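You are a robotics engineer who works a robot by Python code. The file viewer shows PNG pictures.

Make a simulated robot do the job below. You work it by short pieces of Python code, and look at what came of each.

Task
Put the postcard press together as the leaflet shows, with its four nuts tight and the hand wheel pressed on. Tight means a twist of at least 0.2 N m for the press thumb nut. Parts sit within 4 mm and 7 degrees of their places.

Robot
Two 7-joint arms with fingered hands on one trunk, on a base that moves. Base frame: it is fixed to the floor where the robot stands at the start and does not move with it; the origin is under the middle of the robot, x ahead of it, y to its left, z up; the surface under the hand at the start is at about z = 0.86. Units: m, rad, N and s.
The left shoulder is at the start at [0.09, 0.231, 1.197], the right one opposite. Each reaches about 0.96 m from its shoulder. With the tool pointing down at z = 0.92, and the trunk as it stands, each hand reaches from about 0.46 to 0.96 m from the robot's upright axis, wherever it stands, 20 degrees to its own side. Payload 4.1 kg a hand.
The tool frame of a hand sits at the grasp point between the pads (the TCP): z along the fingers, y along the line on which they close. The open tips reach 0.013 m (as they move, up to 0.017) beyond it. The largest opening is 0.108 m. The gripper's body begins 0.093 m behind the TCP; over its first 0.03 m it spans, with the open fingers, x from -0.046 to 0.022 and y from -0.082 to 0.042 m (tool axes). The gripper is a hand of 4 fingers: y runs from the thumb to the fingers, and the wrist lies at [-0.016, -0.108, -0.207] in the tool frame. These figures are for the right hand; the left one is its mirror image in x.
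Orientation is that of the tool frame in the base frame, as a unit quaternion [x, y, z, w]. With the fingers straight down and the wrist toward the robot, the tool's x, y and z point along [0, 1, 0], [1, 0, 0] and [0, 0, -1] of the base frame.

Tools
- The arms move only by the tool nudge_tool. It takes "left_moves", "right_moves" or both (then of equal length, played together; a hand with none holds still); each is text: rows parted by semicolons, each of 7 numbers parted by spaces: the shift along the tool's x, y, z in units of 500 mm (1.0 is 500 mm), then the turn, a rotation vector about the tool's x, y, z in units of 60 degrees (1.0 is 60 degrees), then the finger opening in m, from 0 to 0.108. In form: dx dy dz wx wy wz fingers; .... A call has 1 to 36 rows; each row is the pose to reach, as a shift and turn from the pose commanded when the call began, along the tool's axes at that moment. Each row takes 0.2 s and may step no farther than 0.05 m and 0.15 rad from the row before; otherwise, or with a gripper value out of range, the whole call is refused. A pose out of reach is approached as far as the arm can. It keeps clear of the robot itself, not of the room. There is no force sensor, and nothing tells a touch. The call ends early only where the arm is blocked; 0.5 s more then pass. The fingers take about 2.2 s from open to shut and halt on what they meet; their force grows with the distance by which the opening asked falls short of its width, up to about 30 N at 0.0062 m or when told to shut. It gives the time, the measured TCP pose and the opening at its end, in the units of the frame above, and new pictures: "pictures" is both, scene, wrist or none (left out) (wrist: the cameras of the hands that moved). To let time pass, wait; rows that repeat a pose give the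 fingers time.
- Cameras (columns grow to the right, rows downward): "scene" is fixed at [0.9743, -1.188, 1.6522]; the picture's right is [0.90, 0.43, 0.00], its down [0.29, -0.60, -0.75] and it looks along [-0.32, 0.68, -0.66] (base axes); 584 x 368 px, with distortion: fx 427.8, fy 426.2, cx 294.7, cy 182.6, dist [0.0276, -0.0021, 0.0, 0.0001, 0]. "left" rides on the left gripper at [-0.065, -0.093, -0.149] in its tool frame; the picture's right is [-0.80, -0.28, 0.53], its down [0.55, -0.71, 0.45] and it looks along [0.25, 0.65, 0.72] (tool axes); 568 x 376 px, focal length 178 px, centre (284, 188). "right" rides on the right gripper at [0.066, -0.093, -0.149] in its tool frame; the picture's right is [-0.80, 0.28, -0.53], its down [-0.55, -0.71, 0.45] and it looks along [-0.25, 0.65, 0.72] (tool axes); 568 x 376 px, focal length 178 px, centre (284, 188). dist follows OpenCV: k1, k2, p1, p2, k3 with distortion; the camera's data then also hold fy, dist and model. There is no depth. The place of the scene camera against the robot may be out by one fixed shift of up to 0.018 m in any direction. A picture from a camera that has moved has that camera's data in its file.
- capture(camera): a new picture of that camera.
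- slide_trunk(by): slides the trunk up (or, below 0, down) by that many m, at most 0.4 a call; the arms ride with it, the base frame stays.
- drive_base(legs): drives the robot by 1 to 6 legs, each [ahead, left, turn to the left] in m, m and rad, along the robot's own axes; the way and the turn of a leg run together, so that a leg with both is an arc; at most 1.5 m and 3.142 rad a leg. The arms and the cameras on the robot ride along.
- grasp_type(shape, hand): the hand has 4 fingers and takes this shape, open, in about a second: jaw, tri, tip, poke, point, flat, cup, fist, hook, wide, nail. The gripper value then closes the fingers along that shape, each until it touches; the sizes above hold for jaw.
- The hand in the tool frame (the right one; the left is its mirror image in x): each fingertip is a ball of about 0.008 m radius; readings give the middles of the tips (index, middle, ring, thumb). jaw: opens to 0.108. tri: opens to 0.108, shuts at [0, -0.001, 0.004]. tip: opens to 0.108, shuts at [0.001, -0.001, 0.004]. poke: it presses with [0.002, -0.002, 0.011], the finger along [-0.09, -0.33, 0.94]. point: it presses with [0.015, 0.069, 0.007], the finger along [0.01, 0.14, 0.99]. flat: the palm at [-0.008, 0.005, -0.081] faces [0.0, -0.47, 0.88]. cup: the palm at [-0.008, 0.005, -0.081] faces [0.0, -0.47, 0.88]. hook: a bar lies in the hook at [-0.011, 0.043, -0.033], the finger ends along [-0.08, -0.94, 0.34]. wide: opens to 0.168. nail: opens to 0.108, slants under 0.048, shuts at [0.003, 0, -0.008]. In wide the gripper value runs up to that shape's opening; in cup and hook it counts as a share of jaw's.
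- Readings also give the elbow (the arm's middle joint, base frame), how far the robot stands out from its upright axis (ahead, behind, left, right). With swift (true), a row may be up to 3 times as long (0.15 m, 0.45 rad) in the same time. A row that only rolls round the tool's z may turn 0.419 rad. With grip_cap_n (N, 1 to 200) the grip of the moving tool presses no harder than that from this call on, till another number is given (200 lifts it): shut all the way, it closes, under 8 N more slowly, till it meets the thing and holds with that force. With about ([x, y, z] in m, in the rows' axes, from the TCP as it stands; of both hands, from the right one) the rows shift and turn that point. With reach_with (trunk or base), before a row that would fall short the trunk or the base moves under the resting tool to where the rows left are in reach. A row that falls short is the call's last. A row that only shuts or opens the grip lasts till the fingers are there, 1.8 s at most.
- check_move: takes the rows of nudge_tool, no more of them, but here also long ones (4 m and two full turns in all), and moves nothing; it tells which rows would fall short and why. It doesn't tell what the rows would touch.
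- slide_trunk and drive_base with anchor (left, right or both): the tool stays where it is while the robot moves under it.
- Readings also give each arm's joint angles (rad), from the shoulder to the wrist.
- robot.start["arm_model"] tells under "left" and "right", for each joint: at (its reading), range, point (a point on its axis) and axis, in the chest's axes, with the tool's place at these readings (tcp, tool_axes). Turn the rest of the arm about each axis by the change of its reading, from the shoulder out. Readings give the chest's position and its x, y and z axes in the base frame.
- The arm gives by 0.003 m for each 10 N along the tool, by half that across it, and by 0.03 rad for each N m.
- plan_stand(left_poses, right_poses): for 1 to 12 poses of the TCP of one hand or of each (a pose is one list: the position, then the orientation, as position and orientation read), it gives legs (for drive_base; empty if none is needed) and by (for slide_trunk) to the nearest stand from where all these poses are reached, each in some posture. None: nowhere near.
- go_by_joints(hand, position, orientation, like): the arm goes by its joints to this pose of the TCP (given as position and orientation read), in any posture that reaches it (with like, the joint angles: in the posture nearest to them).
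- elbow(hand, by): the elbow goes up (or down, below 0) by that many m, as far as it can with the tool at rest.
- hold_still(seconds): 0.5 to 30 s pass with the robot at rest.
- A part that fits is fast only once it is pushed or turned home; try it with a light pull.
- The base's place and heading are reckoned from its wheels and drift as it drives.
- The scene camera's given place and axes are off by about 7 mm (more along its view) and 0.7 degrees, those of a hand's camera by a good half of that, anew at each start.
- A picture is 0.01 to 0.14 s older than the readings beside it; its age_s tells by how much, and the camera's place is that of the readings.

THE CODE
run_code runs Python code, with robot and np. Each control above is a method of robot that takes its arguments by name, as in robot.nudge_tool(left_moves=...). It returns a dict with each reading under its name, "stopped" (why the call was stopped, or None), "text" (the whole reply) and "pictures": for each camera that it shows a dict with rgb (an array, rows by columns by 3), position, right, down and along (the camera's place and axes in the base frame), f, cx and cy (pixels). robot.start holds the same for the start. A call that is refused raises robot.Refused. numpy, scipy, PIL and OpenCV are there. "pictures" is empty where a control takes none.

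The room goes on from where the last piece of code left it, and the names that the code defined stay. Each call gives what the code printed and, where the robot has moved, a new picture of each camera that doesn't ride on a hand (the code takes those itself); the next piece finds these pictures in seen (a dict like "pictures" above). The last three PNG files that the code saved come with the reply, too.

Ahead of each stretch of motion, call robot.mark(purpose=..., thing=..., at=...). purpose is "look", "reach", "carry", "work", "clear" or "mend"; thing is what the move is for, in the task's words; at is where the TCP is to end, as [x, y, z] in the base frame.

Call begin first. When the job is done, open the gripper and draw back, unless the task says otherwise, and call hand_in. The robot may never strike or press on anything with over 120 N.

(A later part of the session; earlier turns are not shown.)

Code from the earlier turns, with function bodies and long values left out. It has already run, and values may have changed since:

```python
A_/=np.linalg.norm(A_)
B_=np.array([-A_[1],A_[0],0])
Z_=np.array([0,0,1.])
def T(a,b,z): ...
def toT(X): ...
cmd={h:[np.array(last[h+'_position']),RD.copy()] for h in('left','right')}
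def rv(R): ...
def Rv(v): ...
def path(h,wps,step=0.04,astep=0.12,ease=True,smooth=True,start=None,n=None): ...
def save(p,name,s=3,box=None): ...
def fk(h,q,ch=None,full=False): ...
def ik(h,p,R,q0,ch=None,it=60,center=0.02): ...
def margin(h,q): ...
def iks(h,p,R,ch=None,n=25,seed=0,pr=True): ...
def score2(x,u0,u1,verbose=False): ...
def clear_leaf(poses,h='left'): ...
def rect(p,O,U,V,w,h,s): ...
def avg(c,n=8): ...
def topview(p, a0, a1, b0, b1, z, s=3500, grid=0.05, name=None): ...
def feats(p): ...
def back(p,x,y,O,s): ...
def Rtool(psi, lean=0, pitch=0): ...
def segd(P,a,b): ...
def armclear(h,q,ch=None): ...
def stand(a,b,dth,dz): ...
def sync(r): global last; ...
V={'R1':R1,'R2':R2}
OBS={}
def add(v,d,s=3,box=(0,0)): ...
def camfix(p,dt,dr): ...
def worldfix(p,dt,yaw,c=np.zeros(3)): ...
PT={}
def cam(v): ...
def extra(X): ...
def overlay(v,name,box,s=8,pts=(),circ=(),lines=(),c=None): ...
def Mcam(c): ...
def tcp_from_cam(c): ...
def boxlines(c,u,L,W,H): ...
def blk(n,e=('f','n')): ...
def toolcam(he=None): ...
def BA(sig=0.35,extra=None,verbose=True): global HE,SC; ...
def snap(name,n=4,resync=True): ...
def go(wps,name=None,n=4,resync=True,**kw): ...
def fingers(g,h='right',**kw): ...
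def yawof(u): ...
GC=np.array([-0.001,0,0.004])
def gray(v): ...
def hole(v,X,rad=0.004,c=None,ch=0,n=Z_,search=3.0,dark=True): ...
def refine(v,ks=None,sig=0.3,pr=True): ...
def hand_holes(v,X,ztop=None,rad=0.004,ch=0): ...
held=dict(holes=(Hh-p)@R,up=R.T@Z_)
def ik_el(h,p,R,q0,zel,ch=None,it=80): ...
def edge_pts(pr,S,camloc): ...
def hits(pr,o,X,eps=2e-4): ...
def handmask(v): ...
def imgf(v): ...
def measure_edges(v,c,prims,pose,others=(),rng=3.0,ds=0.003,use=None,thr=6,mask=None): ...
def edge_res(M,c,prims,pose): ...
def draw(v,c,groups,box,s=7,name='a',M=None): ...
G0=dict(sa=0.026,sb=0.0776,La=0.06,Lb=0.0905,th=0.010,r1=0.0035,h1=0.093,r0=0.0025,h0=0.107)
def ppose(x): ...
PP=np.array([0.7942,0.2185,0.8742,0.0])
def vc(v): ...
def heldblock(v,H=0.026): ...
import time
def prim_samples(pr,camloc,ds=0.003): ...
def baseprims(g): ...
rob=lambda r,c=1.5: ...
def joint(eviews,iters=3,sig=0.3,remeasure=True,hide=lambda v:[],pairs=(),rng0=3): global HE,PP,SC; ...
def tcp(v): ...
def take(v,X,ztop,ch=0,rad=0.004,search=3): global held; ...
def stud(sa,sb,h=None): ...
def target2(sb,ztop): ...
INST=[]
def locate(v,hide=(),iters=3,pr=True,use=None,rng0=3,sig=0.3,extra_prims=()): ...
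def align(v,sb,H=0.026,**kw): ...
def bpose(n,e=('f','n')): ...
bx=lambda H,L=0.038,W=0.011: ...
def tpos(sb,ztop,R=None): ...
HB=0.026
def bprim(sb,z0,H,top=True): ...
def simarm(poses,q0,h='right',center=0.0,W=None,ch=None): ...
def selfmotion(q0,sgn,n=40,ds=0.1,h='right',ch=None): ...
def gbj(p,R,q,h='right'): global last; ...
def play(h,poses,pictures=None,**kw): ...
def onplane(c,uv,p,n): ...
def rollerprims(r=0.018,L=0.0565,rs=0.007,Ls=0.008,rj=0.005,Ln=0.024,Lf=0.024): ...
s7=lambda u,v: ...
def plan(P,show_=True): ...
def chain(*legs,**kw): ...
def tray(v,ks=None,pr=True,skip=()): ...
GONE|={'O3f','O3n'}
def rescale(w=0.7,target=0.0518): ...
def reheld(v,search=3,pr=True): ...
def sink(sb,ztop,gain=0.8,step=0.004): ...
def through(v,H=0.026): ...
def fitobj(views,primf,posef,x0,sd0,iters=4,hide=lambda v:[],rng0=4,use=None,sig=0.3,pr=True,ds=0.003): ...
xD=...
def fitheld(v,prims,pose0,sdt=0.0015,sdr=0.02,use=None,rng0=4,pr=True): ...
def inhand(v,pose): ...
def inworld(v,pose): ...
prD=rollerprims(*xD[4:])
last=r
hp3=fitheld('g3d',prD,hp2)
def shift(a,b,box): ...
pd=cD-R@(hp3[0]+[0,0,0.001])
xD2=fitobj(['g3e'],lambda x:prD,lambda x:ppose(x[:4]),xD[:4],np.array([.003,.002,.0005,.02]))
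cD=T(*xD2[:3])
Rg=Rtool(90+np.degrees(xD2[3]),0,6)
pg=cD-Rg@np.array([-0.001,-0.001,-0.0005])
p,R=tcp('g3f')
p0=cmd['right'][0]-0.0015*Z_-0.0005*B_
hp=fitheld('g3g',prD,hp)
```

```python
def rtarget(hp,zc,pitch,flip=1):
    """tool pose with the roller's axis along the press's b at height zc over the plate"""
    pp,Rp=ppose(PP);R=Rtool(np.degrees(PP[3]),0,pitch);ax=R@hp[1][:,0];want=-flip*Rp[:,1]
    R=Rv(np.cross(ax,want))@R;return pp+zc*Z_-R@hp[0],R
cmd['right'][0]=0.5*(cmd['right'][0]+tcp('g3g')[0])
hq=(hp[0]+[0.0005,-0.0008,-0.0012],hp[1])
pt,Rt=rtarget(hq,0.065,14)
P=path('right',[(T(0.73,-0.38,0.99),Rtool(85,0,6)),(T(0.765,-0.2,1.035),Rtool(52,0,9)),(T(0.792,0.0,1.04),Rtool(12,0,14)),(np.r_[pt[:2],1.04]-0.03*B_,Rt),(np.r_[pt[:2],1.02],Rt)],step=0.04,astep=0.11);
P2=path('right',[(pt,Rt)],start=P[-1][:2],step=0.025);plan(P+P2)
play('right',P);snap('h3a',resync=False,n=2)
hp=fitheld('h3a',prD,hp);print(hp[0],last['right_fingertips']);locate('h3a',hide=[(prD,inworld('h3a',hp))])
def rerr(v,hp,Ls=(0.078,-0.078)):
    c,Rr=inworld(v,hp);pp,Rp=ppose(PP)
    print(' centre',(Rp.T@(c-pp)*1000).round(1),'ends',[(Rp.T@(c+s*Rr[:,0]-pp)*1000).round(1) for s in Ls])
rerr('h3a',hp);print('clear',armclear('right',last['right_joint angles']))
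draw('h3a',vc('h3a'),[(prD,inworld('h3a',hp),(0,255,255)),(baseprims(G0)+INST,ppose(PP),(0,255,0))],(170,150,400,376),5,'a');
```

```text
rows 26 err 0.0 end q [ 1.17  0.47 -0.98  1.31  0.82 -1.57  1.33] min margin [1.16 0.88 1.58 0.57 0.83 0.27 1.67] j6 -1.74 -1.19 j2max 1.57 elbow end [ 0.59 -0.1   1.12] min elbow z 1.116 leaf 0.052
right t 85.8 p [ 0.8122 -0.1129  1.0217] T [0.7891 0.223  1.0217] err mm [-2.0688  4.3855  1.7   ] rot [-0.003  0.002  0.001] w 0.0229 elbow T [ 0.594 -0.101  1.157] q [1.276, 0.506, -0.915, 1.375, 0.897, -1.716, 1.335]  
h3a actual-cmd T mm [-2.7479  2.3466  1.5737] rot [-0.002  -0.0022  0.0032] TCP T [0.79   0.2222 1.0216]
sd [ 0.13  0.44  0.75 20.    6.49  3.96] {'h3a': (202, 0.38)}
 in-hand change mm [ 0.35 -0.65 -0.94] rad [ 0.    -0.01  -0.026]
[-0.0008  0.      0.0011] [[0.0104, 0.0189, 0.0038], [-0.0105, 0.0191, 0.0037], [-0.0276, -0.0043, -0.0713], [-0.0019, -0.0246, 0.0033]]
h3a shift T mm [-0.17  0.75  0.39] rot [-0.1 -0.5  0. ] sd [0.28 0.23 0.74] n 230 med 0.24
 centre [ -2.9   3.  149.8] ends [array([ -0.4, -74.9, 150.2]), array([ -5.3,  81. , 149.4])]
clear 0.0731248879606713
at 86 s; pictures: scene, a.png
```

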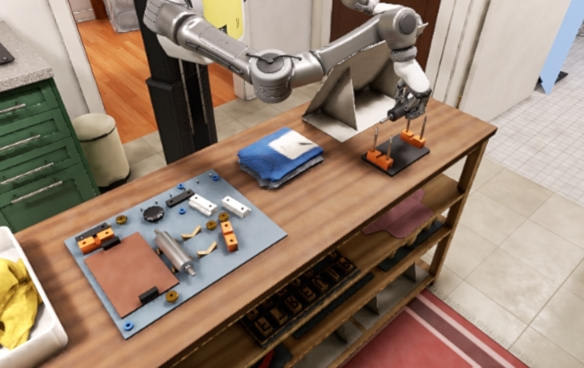

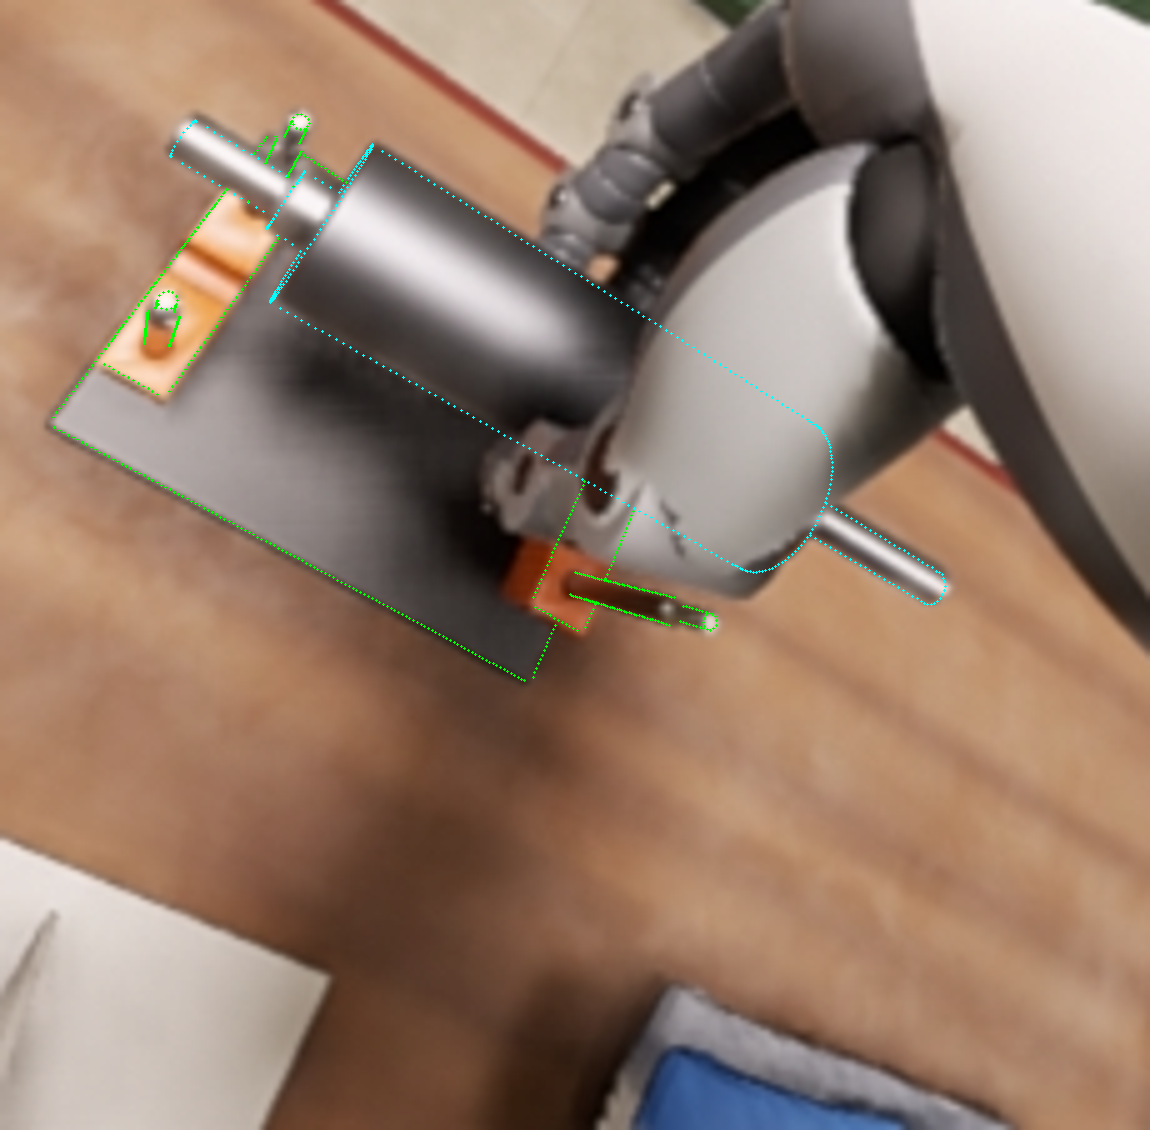

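```python
cmd['right']=list(tcp('h3a'))
pt,Rt=rtarget(hp,0.042,14)
go([(pt+0.06*Z_,Rt),(pt,Rt)],'h3b',resync=False,step=0.025,n=3)
hp=fitheld('h3b',prD,hp);print(hp[0]);locate('h3b',hide=[(prD,inworld('h3b',hp))]);rerr('h3b',hp);print('clear',armclear('right',last['right_joint angles']))
def notch(z0):
    return [('box',[0,sb*G0['sb'],z0+HB-0.0045],np.array([0.0047,0.011,0.0045]),'top') for sb in(-1,1)]
draw('h3b',vc('h3b'),[(prD,inworld('h3b',hp),(0,255,255)),(baseprims(G0)+INST,ppose(PP),(0,255,0))],(170,140,400,320),7,'a');
```

```text
right t 87.7 p [ 0.8139 -0.1167  0.9161] T [0.7922 0.2202 0.9161] err mm [-0.3664  0.4423  1.9767] rot [ 0.004 -0.001 -0.004] w 0.0229 elbow T [ 0.585 -0.108  1.101] q [1.143, 0.469, -0.984, 1.321, 0.792, -1.564, 1.374]  
h3b actual-cmd T mm [ 1.5143 -1.7462 -0.6315] rot [ 0.004   0.0013 -0.0002] TCP T [0.7942 0.2182 0.9135]
sd [ 0.12  0.37  0.65 20.    5.88  3.64] {'h3b': (205, 0.29)}
 in-hand change mm [ 0.25 -0.4  -1.22] rad [ 0.     0.012 -0.005]
[-0.0005 -0.0004 -0.0001]
h3b shift T mm [-0.23  0.44  0.01] rot [-0.5 -0.3  0.2] sd [0.16 0.14 0.23] n 302 med 0.27
 centre [ 1.1 -1.1 42.6] ends [array([  1.2, -79.1,  41.3]), array([ 1. , 76.9, 43.9])]
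clear 0.04761089589574401
at 88 s; pictures: scene, a.png
```

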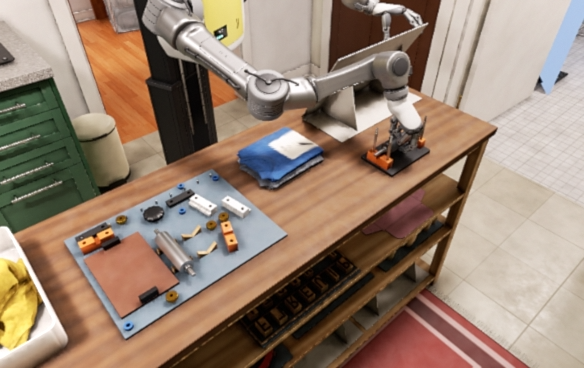

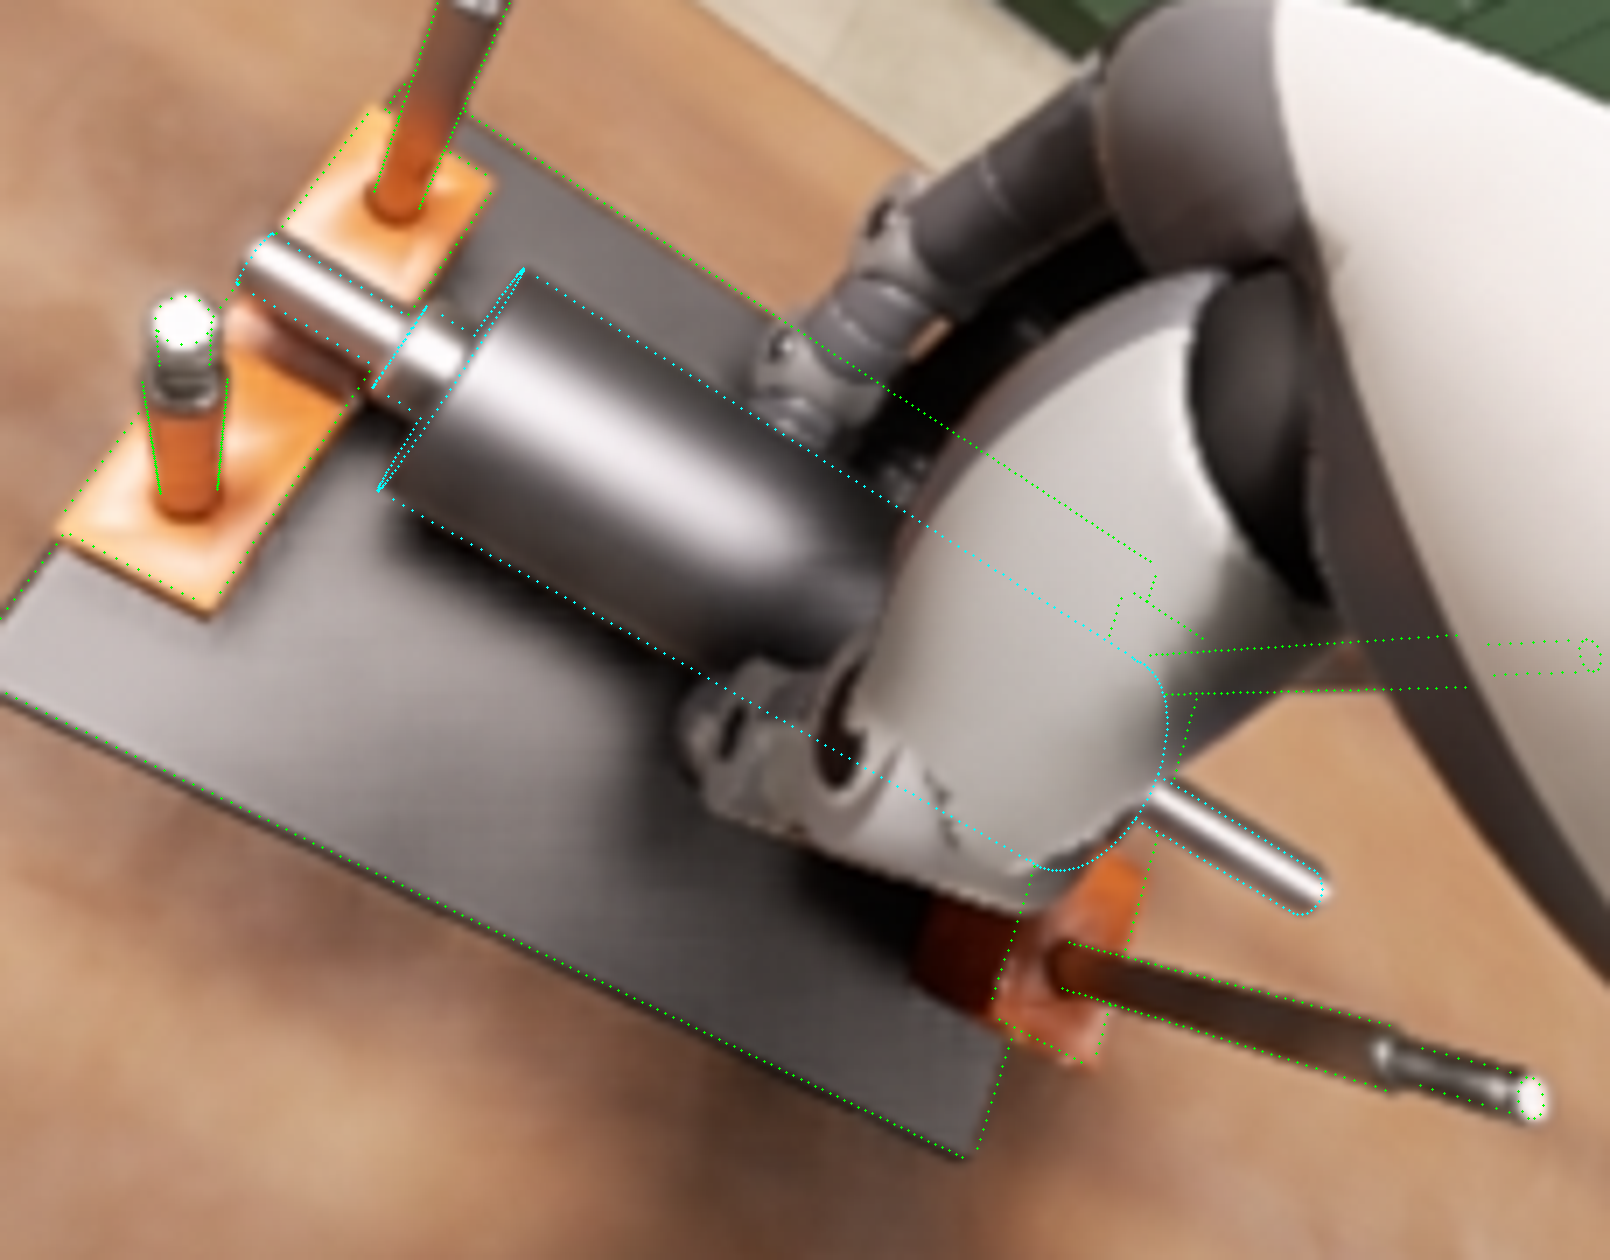

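```python
cmd['right']=list(tcp('h3b'));p0,R0c=cmd['right']
pt,Rt=rtarget(hp,0.029,14);Rt=Rv(0.5*rv(Rt@R0c.T))@R0c;pt[:2]=p0[:2]+0.8*(pt[:2]-p0[:2])
play('right',[(np.r_[pt[:2],z],Rt,0) for z in np.linspace(p0[2],pt[2],4)[1:]]);snap('h3c',resync=False,n=3)
hp=fitheld('h3c',prD,hp);print(hp[0]);locate('h3c',hide=[(prD,inworld('h3c',hp))]);rerr('h3c',hp)
overlay('h3c','a',(170,150,380,300),7);
```

```text
right t 88.8 p [ 0.8136 -0.1177  0.9003] T [0.7923 0.2192 0.9003] err mm [-0.7655 -0.0226  0.4701] rot [-0.003 -0.002 -0.001] w 0.0229 elbow T [ 0.58  -0.11   1.097] q [1.131, 0.456, -0.998, 1.3, 0.775, -1.546, 1.372]  
h3c actual-cmd T mm [ 1.1129 -0.2801  0.7422] rot [-0.0008 -0.0035  0.0015] TCP T [0.7941 0.2192 0.9006]
sd [ 0.12  0.42  0.68 20.    6.33  4.38] {'h3c': (207, 0.3)}
 in-hand change mm [ 0.05 -0.24 -0.66] rad [-0.     0.001  0.01 ]
[-0.0005 -0.0006 -0.0008]
h3c shift T mm [-0.03 -0.11 -0.73] rot [-0.5 -0.2  0.5] sd [0.16 0.13 0.2 ] n 311 med 0.24
 centre [ 1.1 -0.6 29.7] ends [array([  0.5, -78.6,  29.2]), array([ 1.7, 77.4, 30.2])]
at 89 s; pictures: scene, a.png
```

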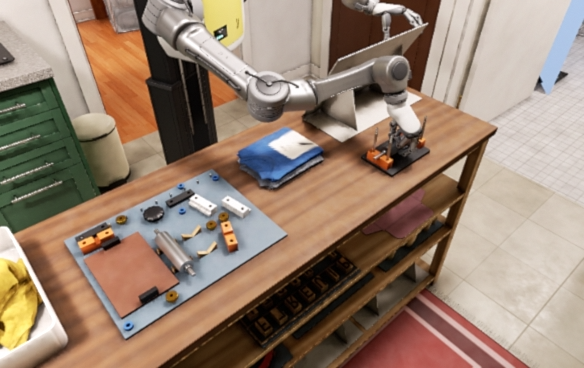

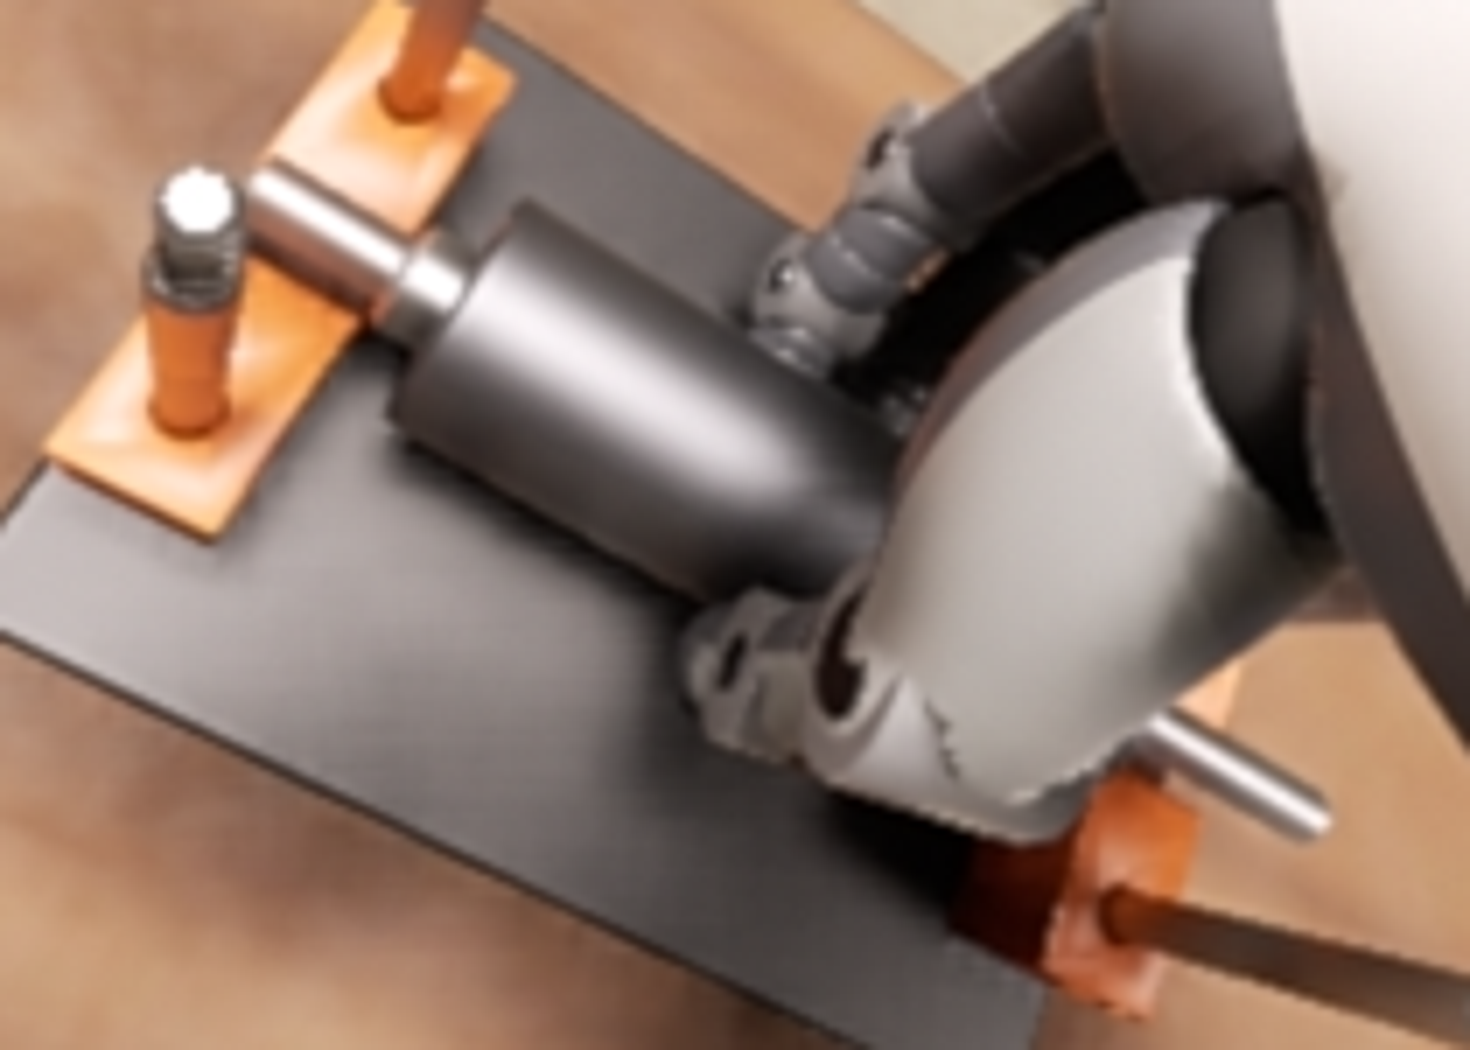

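```python
cmd['right']=list(tcp('h3c'));p0,R0c=cmd['right']
d=T(-0.0011,0.0007,0)
play('right',[(p0+d-z*Z_,R0c,0) for z in(0.002,0.005,0.0085)]);snap('h3d',resync=False,n=3)
hp=fitheld('h3d',prD,hp);print(hp[0]);locate('h3d',hide=[(prD,inworld('h3d',hp))]);rerr('h3d',hp)
overlay('h3d','a',(170,150,380,300),7);
```

```text
right t 89.9 p [ 0.8135 -0.116   0.8917] T [0.7915 0.2207 0.8917] err mm [-0.8778  1.341   0.3862] rot [-0.001  0.001 -0.002] w 0.0229 elbow T [ 0.576 -0.104  1.092] q [1.121, 0.45, -1.004, 1.299, 0.764, -1.538, 1.377]  
h3d actual-cmd T mm [-1.6976 -0.4336  0.0428] rot [ 0.0006 -0.001  -0.0015] TCP T [0.7912 0.2194 0.8914]
sd [ 0.13  0.45  0.7  20.    6.46  4.18] {'h3d': (201, 0.35)}
 in-hand change mm [0.05 0.43 0.29] rad [ 0.     0.003 -0.007]
[-0.0004 -0.0002 -0.0005]
h3d shift T mm [ 0.58  0.42 -0.15] rot [-0.3 -0.2  0. ] sd [0.15 0.12 0.19] n 312 med 0.24
 centre [-0.8  0.2 20.7] ends [array([ -1.1, -77.8,  19.8]), array([-0.6, 78.2, 21.5])]
at 90 s; pictures: scene, a.png
```

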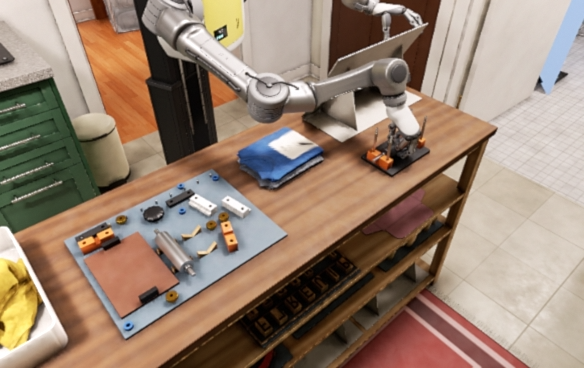

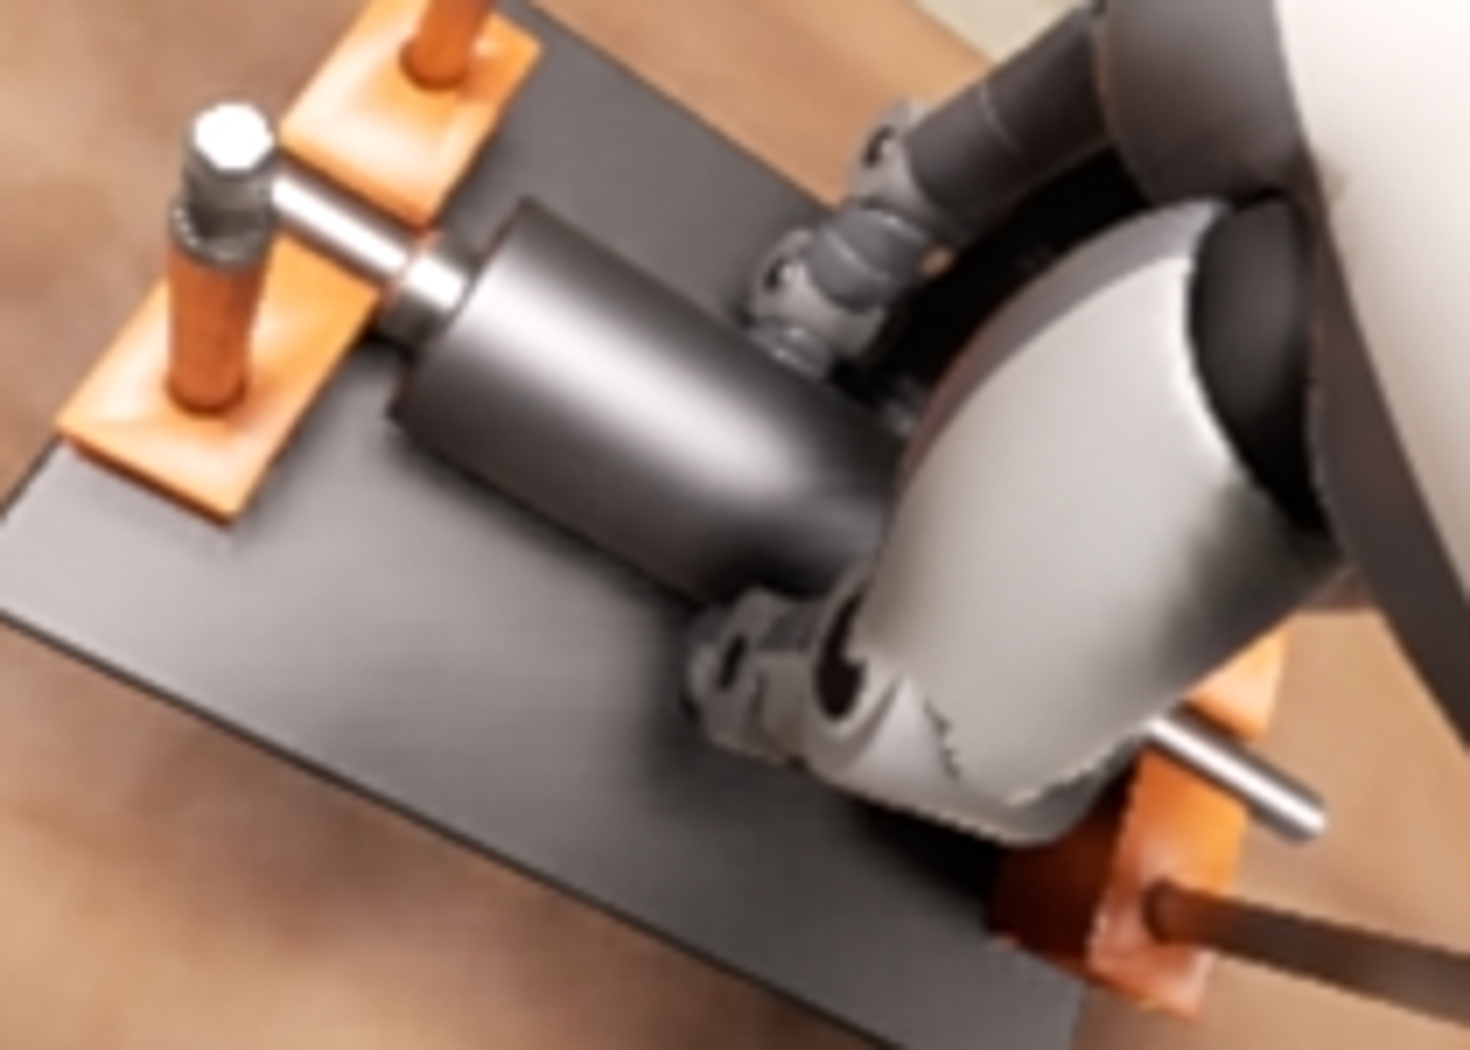

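```python
robot.mark(purpose='clear',thing='dark roller',at=(cmd['right'][0]+0.13*Z_).tolist())
fingers(0.056);p0=cmd['right'][0]
go([(p0+0.04*Z_,None,0.062),(p0+0.135*Z_,None,0.07)],'u3',resync=False,step=0.035)
def rollerinst(zc,Lf):  # in the press frame, axis along b, long end to -b
    return [('cyl',[0,0,zc],1,0.018,0.058,(-1,1)),('cyl',[0,0,zc],1,0.0065,0.066,()),('cyl',[0,0.066+0.0215/2,zc],1,0.004,0.0215/2,()),('cyl',[0,-0.066-Lf/2,zc],1,0.004,Lf/2,())]
locate('u3',hide=[(rollerinst(0.021,0.0415),ppose(PP))]);cmd['right']=list(tcp('u3'))
x=fitobj(['u3'],lambda x:rollerinst(0,0.0415),lambda x:(ppose(PP)[0]+ppose(PP)[1]@x[:3],ppose(PP)[1]),[0,0,0.021],np.array([.002]*3),hide=lambda v:[(baseprims(G0)+INST,ppose(PP))],use=[0]);print('roller',x*1000)
INST+=rollerinst(0.021,0.0415)
draw('u3',vc('u3'),[(baseprims(G0)+INST,ppose(PP),(0,255,0))],(170,160,380,320),6,'a');
c,u=blk('W2');Rg=Rtool(yawof(u),20,3);pg=c-0.0058*Z_-Rg@GC
Pa=path('right',[(T(0.785,0.0,1.035),Rtool(8,14,8),0.08),(pg+0.11*Z_+0.06*B_+0.03*A_,Rg),(pg+0.035*Z_,Rg,0.085)])
Pb=path('right',[(pg,Rg)],start=Pa[-1][:2]);Rt=Rtool(0,20,3)
Pc=path('right',[(pg+0.07*Z_,),(T(0.72,-0.15,1.02),Rt),(T(0.792,0.04,1.035),),(T(0.792,0.28,1.03),),(T(0.792,0.297,1.0),),(T(0.792,0.297,0.915),)],start=(pg,Rg))
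plan(Pa+Pb);Q=plan(Pa+Pb+Pc);print([round(armclear('right',q),3) for q in Q[-12:]])
```

```text
right t 91.6 p [ 0.8127 -0.1144  0.8961] T [0.7902 0.2218 0.8961] err mm [-1.6778  2.941   4.7862] rot [-0.001 -0.004 -0.001] w 0.0567 elbow T [ 0.581 -0.104  1.094] q [1.122, 0.45, -1.004, 1.299, 0.763, -1.536, 1.377]  
[[0.009, 0.0366, 0.0039], [-0.0091, 0.0371, 0.0039], [-0.027, -0.0071, -0.0601], [-0.003, -0.036, 0.0029]]
right t 93.3 p [ 0.8117 -0.1162  1.0284] T [0.79   0.2198 1.0284] err mm [-2.6778  1.141   2.0862] rot [-0.001 -0.001 -0.004] w 0.0683 elbow T [ 0.599 -0.1    1.159] q [1.274, 0.503, -0.897, 1.374, 0.881, -1.74, 1.353]  
u3 actual-cmd T mm [-0.9901 -0.1986  0.9304] rot [-0.0009 -0.0009  0.0004] TCP T [0.7919 0.2196 1.0272]
u3 shift T mm [-0.45  0.1   0.09] rot [-0.5 -0.2  0.2] sd [0.29 0.23 0.66] n 302 med 0.19
sd [0.3  0.23 1.34] {'u3': (127, 0.18)}
roller [-0.8838  0.4256 19.7237]
rows 19 err 0.0 end q [-0.65  1.12  0.43  2.14  1.3  -0.88  0.41] min margin [0.47 0.96 1.69 0.25 1.51 0.28 1.66] j6 -1.72 -0.88 j2max 1.46 elbow end [ 0.22 -0.55  1.1 ] min elbow z 1.102 leaf 0.088
rows 43 err 0.0 end q [ 1.04  0.41 -0.97  1.37  0.51 -1.27  1.6 ] min margin [0.44 0.81 1.6  0.22 1.47 0.28 1.41] j6 -1.72 -0.88 j2max 1.46 elbow end [ 0.56 -0.1   1.06] min elbow z 1.062 leaf 0.021
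[np.float64(0.136), np.float64(0.123), np.float64(0.111), np.float64(0.108), np.float64(0.098), np.float64(0.079), np.float64(0.06), np.float64(0.042), np.float64(0.024), np.float64(0.021), np.float64(0.026), np.float64(0.03)]
at 93 s; pictures: scene, a.png
```

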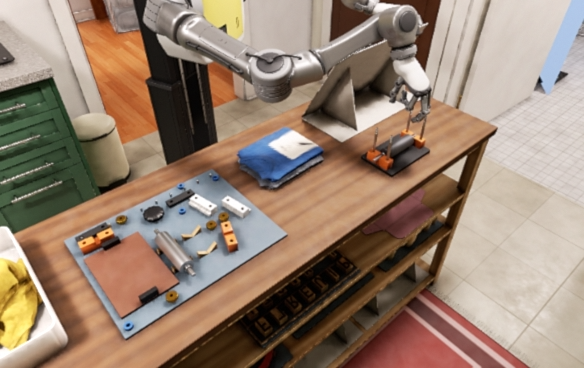

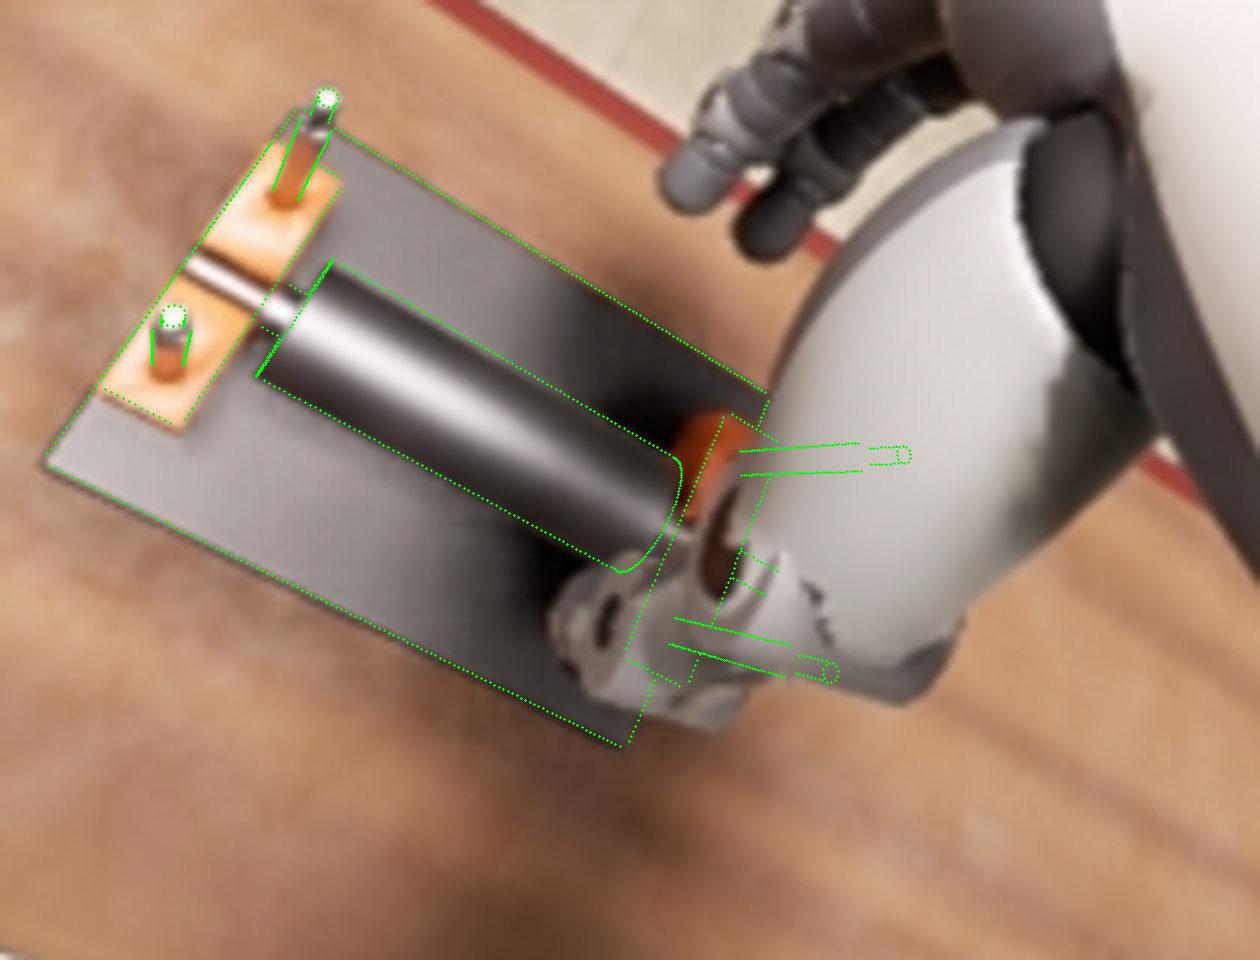

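```python
HID={}
HID['R5']=[heldblock('R5')];HID['h1']=[heldblock('h1')]
po=ppose(PP);blocks=[bprim(1,0,HB),bprim(-1,0,HB)]
HID['h2a']=[heldblock('h2a'),(blocks[:1],po)];HID['u2']=[(blocks,po)];HID['u3']=[(INST,po)];HID['h3b']=[(blocks,po),(prD,inworld('h3b',hp))]
for v in('g3b','g3c','g3d','g3f','g3g'):
    for k in [k for vv,k in OBS if vv==v]: del OBS[(v,k)]
t0=time.time()
joint(['R2','R3','R4','g1a','R5','h1','S','h2a','u2','u3','h3b'],iters=2,hide=lambda v:HID.get(v,[]),rng0=1.8)
print(time.time()-t0)
for k in PT:
    if k[0] in 'OWNPT' and k not in GONE: print(k,toT(PT[k]).round(4),end='; ')
```

```text
HE [  3.1645  -0.1997  -2.6302  -8.5365 -12.3865  -2.4389] sd [0.4792 0.5441 1.0231 0.9003 0.9678 0.9186] tips [array([-0. , -0.1]), array([ 0.6, -0.1])]
SC [10.2643  0.7392 -3.8343  5.5267  0.9998 -5.4477]
PP [0.7918 0.2195 0.8716 0.0069] [0.619  0.5432 0.9613 1.2122]
{'sa': 26.03, 'sb': 78.08, 'La': 58.81, 'Lb': 91.03, 'th': 10.23, 'r1': 3.56, 'h1': 92.98, 'r0': 1.9, 'h0': 109.21}
R2 [-0.7  0.2  0.9] [ 0.4 -0.4 -0. ] edges (483, np.float64(0.17))
R3 [ 0.2 -0.5  1.3] [0.7 0.3 0.5] edges (468, np.float64(0.13))
R4 [-0.5  0.5  0.5] [-0.1 -0.4 -0.3] edges (465, np.float64(0.18))
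R5 [ 0.7  0.1 -0.7] [-0.3 -0.  -0.3] edges (490, np.float64(0.11))
g1a [-0.7  0.3  0.8] [ 0.3 -0.3  0.3] edges (469, np.float64(0.13))
g1b [ 0.5  0.1 -0.6] [ 0.1 -0.  -0.3] edges 
g1c [ 0.1 -0.8 -0. ] [-0.2  0.3 -0.1] edges 
g2b [ 0.4  0.6 -0.8] [0.1 0.1 0.1] edges 
g2h [0.1 0.6 0.1] [ 0.  -0.2  0.1] edges 
g2i [ 0.5 -0.   0.3] [0.2 0.2 0.2] edges 
g2j [-0.   0.3 -0.8] [-0.2 -0.2  0.2] edges 
g3e [ 0.  -0.7 -0. ] [ 0.  -0.2 -0.5] edges 
g3h [-0.1  0.4  0.4] [0.1 0.2 0.1] edges 
h1 [ 0.5 -0.1 -0.6] [-0.3  0.1  0.1] edges (262, np.float64(0.1))
h2a [-0.6 -0.3 -0.4] [-0.4  0.  -0.1] edges (223, np.float64(0.08))
h3b [-0.2  0.3  0.1] [-0.1 -0.2  0. ] edges (252, np.float64(0.23))
u2 [ 0.  -0.9 -0.4] [-0.3  0.4 -0.2] edges (327, np.float64(0.12))
u3 [-0.3  0.1  0. ] [-0.2 -0.1  0. ] edges (222, np.float64(0.2))
42.34407305717468
N1 [ 0.6869 -0.3311  0.8812]; N2 [ 0.6916 -0.3701  0.8812]; N3 [ 0.5295 -0.5301  0.8812]; N4 [ 0.8145 -0.544   0.8813]; O2f [ 0.7788 -0.3702  0.8933]; O2n [ 0.728  -0.359   0.8934]; O4l [ 0.5682 -0.5782  0.8934]; O4r [ 0.5642 -0.6301  0.8933]; P1 [ 0.5376 -0.2612  0.8734]; P2 [ 0.5059 -0.352   0.8733]; P3 [ 0.5939 -0.3978  0.8733]; P4 [ 0.8137 -0.6402  0.8732]; T1l [ 0.5502 -0.3521  0.8772]; T1r [ 0.5512 -0.4042  0.8772]; T2l [ 0.5258 -0.5731  0.8776]; W1f [ 0.7018 -0.2825  0.8861]; W1n [ 0.6508 -0.2927  0.8861]; W2f [ 0.6414 -0.3401  0.8861]; W2n [ 0.5907 -0.3517  0.8861];
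at 93 s; pictures: none, as the robot has not moved
```

```python
ZT=stud(1,1)[2]
pf=lambda x:[('box',[x[3+2*i],sb*G0['sb']+x[4+2*i],x[0]/2],np.array([x[1],x[2],x[0]/2]),'top') for i,sb in enumerate((1,-1))]
x=fitobj(['u2','u3','h3b','h2a'],pf,lambda x:ppose(PP),[0.0265,0.038,0.011,0,0,0,0],np.array([.002,.001,.001,.0005,.0005,.0005,.0005]),hide=lambda v:[(baseprims(G0)[1:],ppose(PP))]+([(prD,inworld('h3b',hp))] if v=='h3b' else [heldblock('h2a'),(blocks[1:],po)] if v=='h2a' else []),rng0=2)
print(x*1000)
c,u=blk('W2');Rg=Rtool(yawof(u),20,3);pg=c-0.0062*Z_-Rg@GC
Pa=path('right',[(T(0.785,0.0,1.035),Rtool(8,14,8),0.08),(pg+0.11*Z_+0.06*B_+0.03*A_,Rg),(pg+0.03*Z_,Rg,0.085)])
robot.mark(purpose='reach',thing='white guide for the left side',at=pg.tolist())
cmd['right']=list(tcp('u3'))
play('right',Pa);snap('g4h',resync=False);tray('g4h');p,R=tcp('g4h');print(toT(p-cmd['right'][0])*1000)
overlay('g4h','a',(170,140,390,350),6,pts=[PT[k] for k in PT if k[0] in 'OWNPT' and k not in GONE],lines=boxlines(c,u,0.076,0.022,0.02));
```

```text
sd [0.36 0.25 0.11 0.25 0.14 0.4  0.26] {'u2': (72, 0.16), 'u3': (52, 0.17), 'h3b': (45, 0.14), 'h2a': (45, 0.1)}
[26.3261 38.29   11.2029 -0.2557 -0.0628 -0.2216  0.1118]
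right t 98.0 p [ 0.4238 -0.5606  0.9169] T [ 0.6134 -0.343   0.9169] err mm [-1.4237  4.1952  2.9302] rot [ 0.002  0.003 -0.005] w 0.0835 elbow T [ 0.209 -0.564  1.111] q [-0.693, 1.134, 0.531, 2.215, 1.318, -0.939, 0.478]  
g4h actual-cmd T mm [-2.2363  1.2981  2.3279] rot [ 0.0029  0.0007 -0.0034] TCP T [ 0.6141 -0.345   0.9163]
g4h shift T mm [ 0.5087  0.7337 -0.7836] res {'P1': [0.1, 0.0], 'P2': [0.1, 0.0], 'T1l': [-0.1, -0.1], 'T1r': [0.1, -0.0], 'W1f': [-0.3, -0.1], 'W1n': [-0.2, 0.1], 'W2f': [-0.0, 0.1]}
[-1.7276  2.0318  1.5443]
at 98 s; pictures: scene, a.png
```

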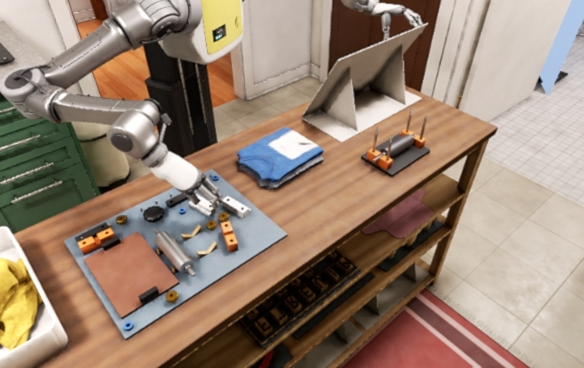

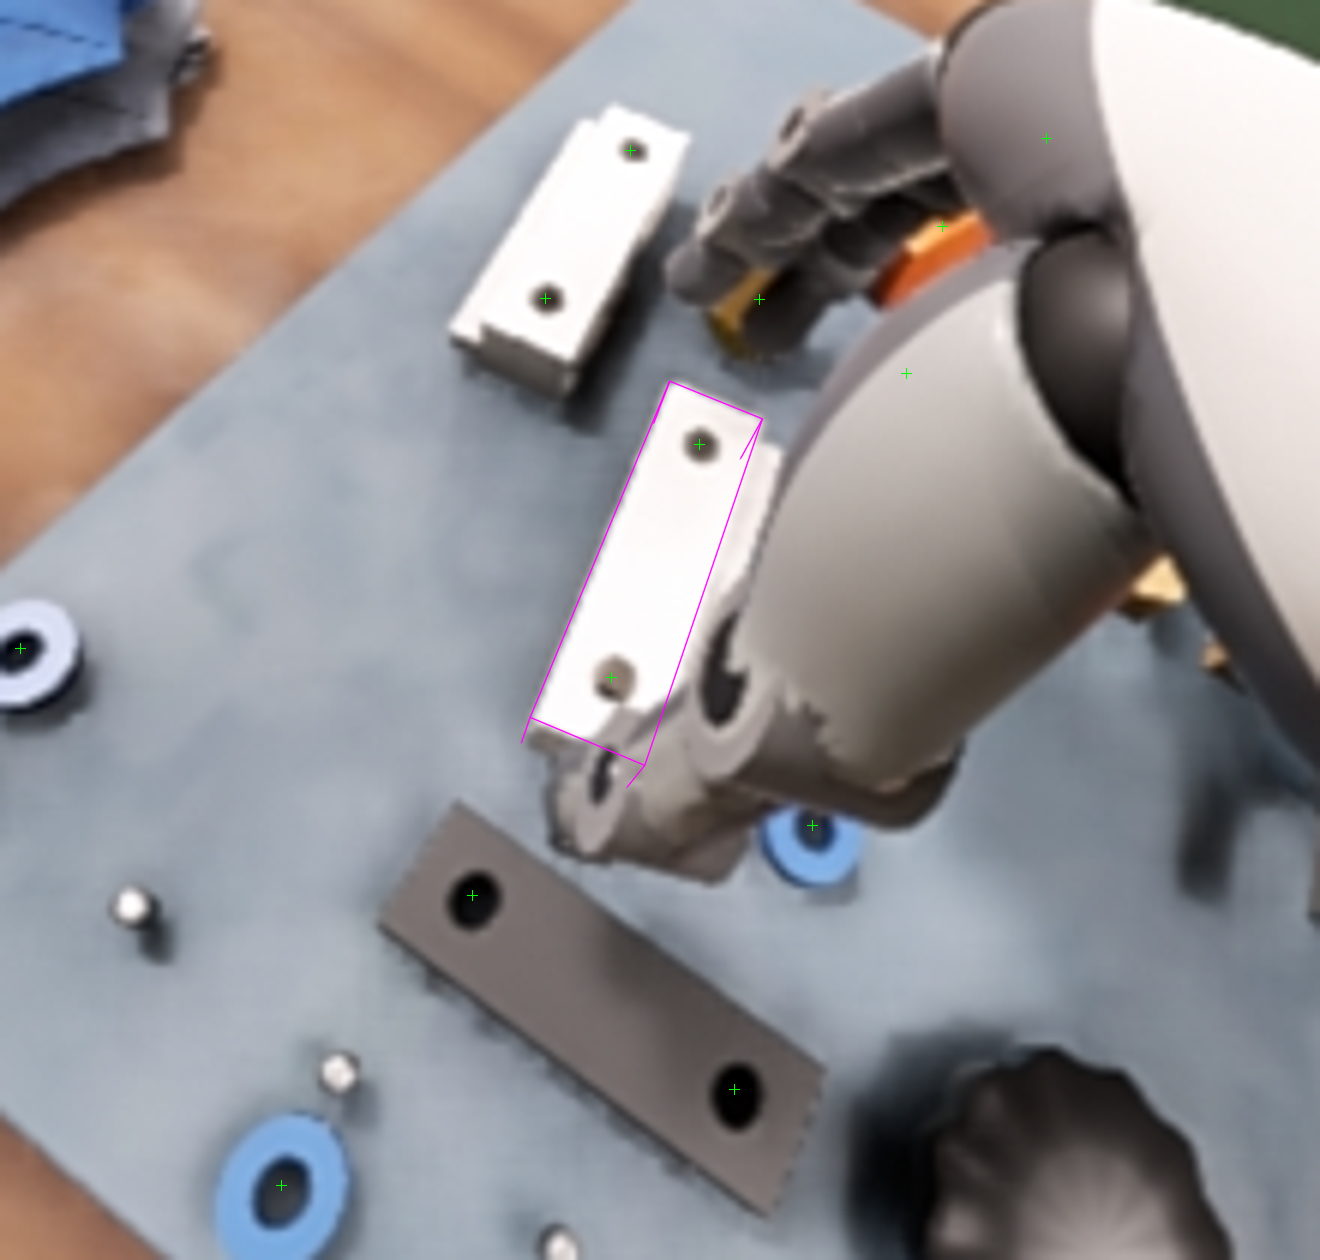

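```python
def descend(v,pg,Rg,gain=0.8,step=0.012):
    p,R=tcp(v);cmd['right'][0]=(1-gain)*cmd['right'][0]+gain*p
    return go([(pg,Rg)],step=step)
descend('g4h',pg,Rg,step=0.01)
fingers(0.0,grip_cap_n=15);snap('g4b',resync=False);tray('g4b',skip=['W2f','W2n'])
take('g4b',[PT['W2f'],PT['W2n']],PT['W2f'][2]);print(held,toT(tcp('g4b')[0]-pg)*1000);GONE|={'W2f','W2n'}
overlay('g4b','a',(200,140,380,330),6,pts=[PT[k] for k in PT if k[0] in 'OWNPT'],c=vc('g4b'));
```

```text
right t 99.4 p [ 0.4246 -0.5635  0.8866] T [ 0.6153 -0.3454  0.8866] err mm [-0.6237  1.2952  2.6302] rot [-0.002 -0.006 -0.002] w 0.0831 elbow T [ 0.211 -0.557  1.095] q [-0.661, 1.105, 0.447, 2.171, 1.274, -0.895, 0.44]  
right t 100.5 p [ 0.425  -0.5633  0.8862] T [ 0.6155 -0.345   0.8862] err mm [-0.2237  1.4952  2.2302] rot [-0.002 -0.006 -0.002] w 0.0725 elbow T [ 0.21  -0.557  1.098] q [-0.661, 1.103, 0.447, 2.171, 1.272, -0.895, 0.44]  
[[0.0101, 0.0441, 0.0041], [-0.0088, 0.0446, 0.0041], [-0.027, -0.0071, -0.0601], [-0.0052, -0.0452, 0.0032]]
g4b actual-cmd T mm [ 0.2856 -0.8242  1.0341] rot [ 0.0029 -0.0064 -0.0044] TCP T [ 0.6166 -0.3471  0.885 ]
g4b shift T mm [ 0.3982  0.1636 -0.7499] res {'P1': [-0.1, 0.4], 'P2': [0.1, 0.2], 'T1l': [0.3, -0.5], 'T1r': [0.1, -0.3], 'W1f': [-0.6, -0.0], 'W1n': [-0.5, 0.1]}
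holes on the mat [[ 0.6421 -0.3397  0.8861]
 [ 0.5918 -0.3518  0.8861]] spacing 51.80084131675437
{'holes': array([[ 0.002 ,  0.026 , -0.0024],
       [ 0.0015, -0.0257, -0.0002]]), 'up': array([ 0.3434, -0.0423, -0.9383]), 'ch': 0, 'rad': 0.004} [ 0.6838 -0.6606  0.2841]
at 101 s; pictures: scene, a.png
```

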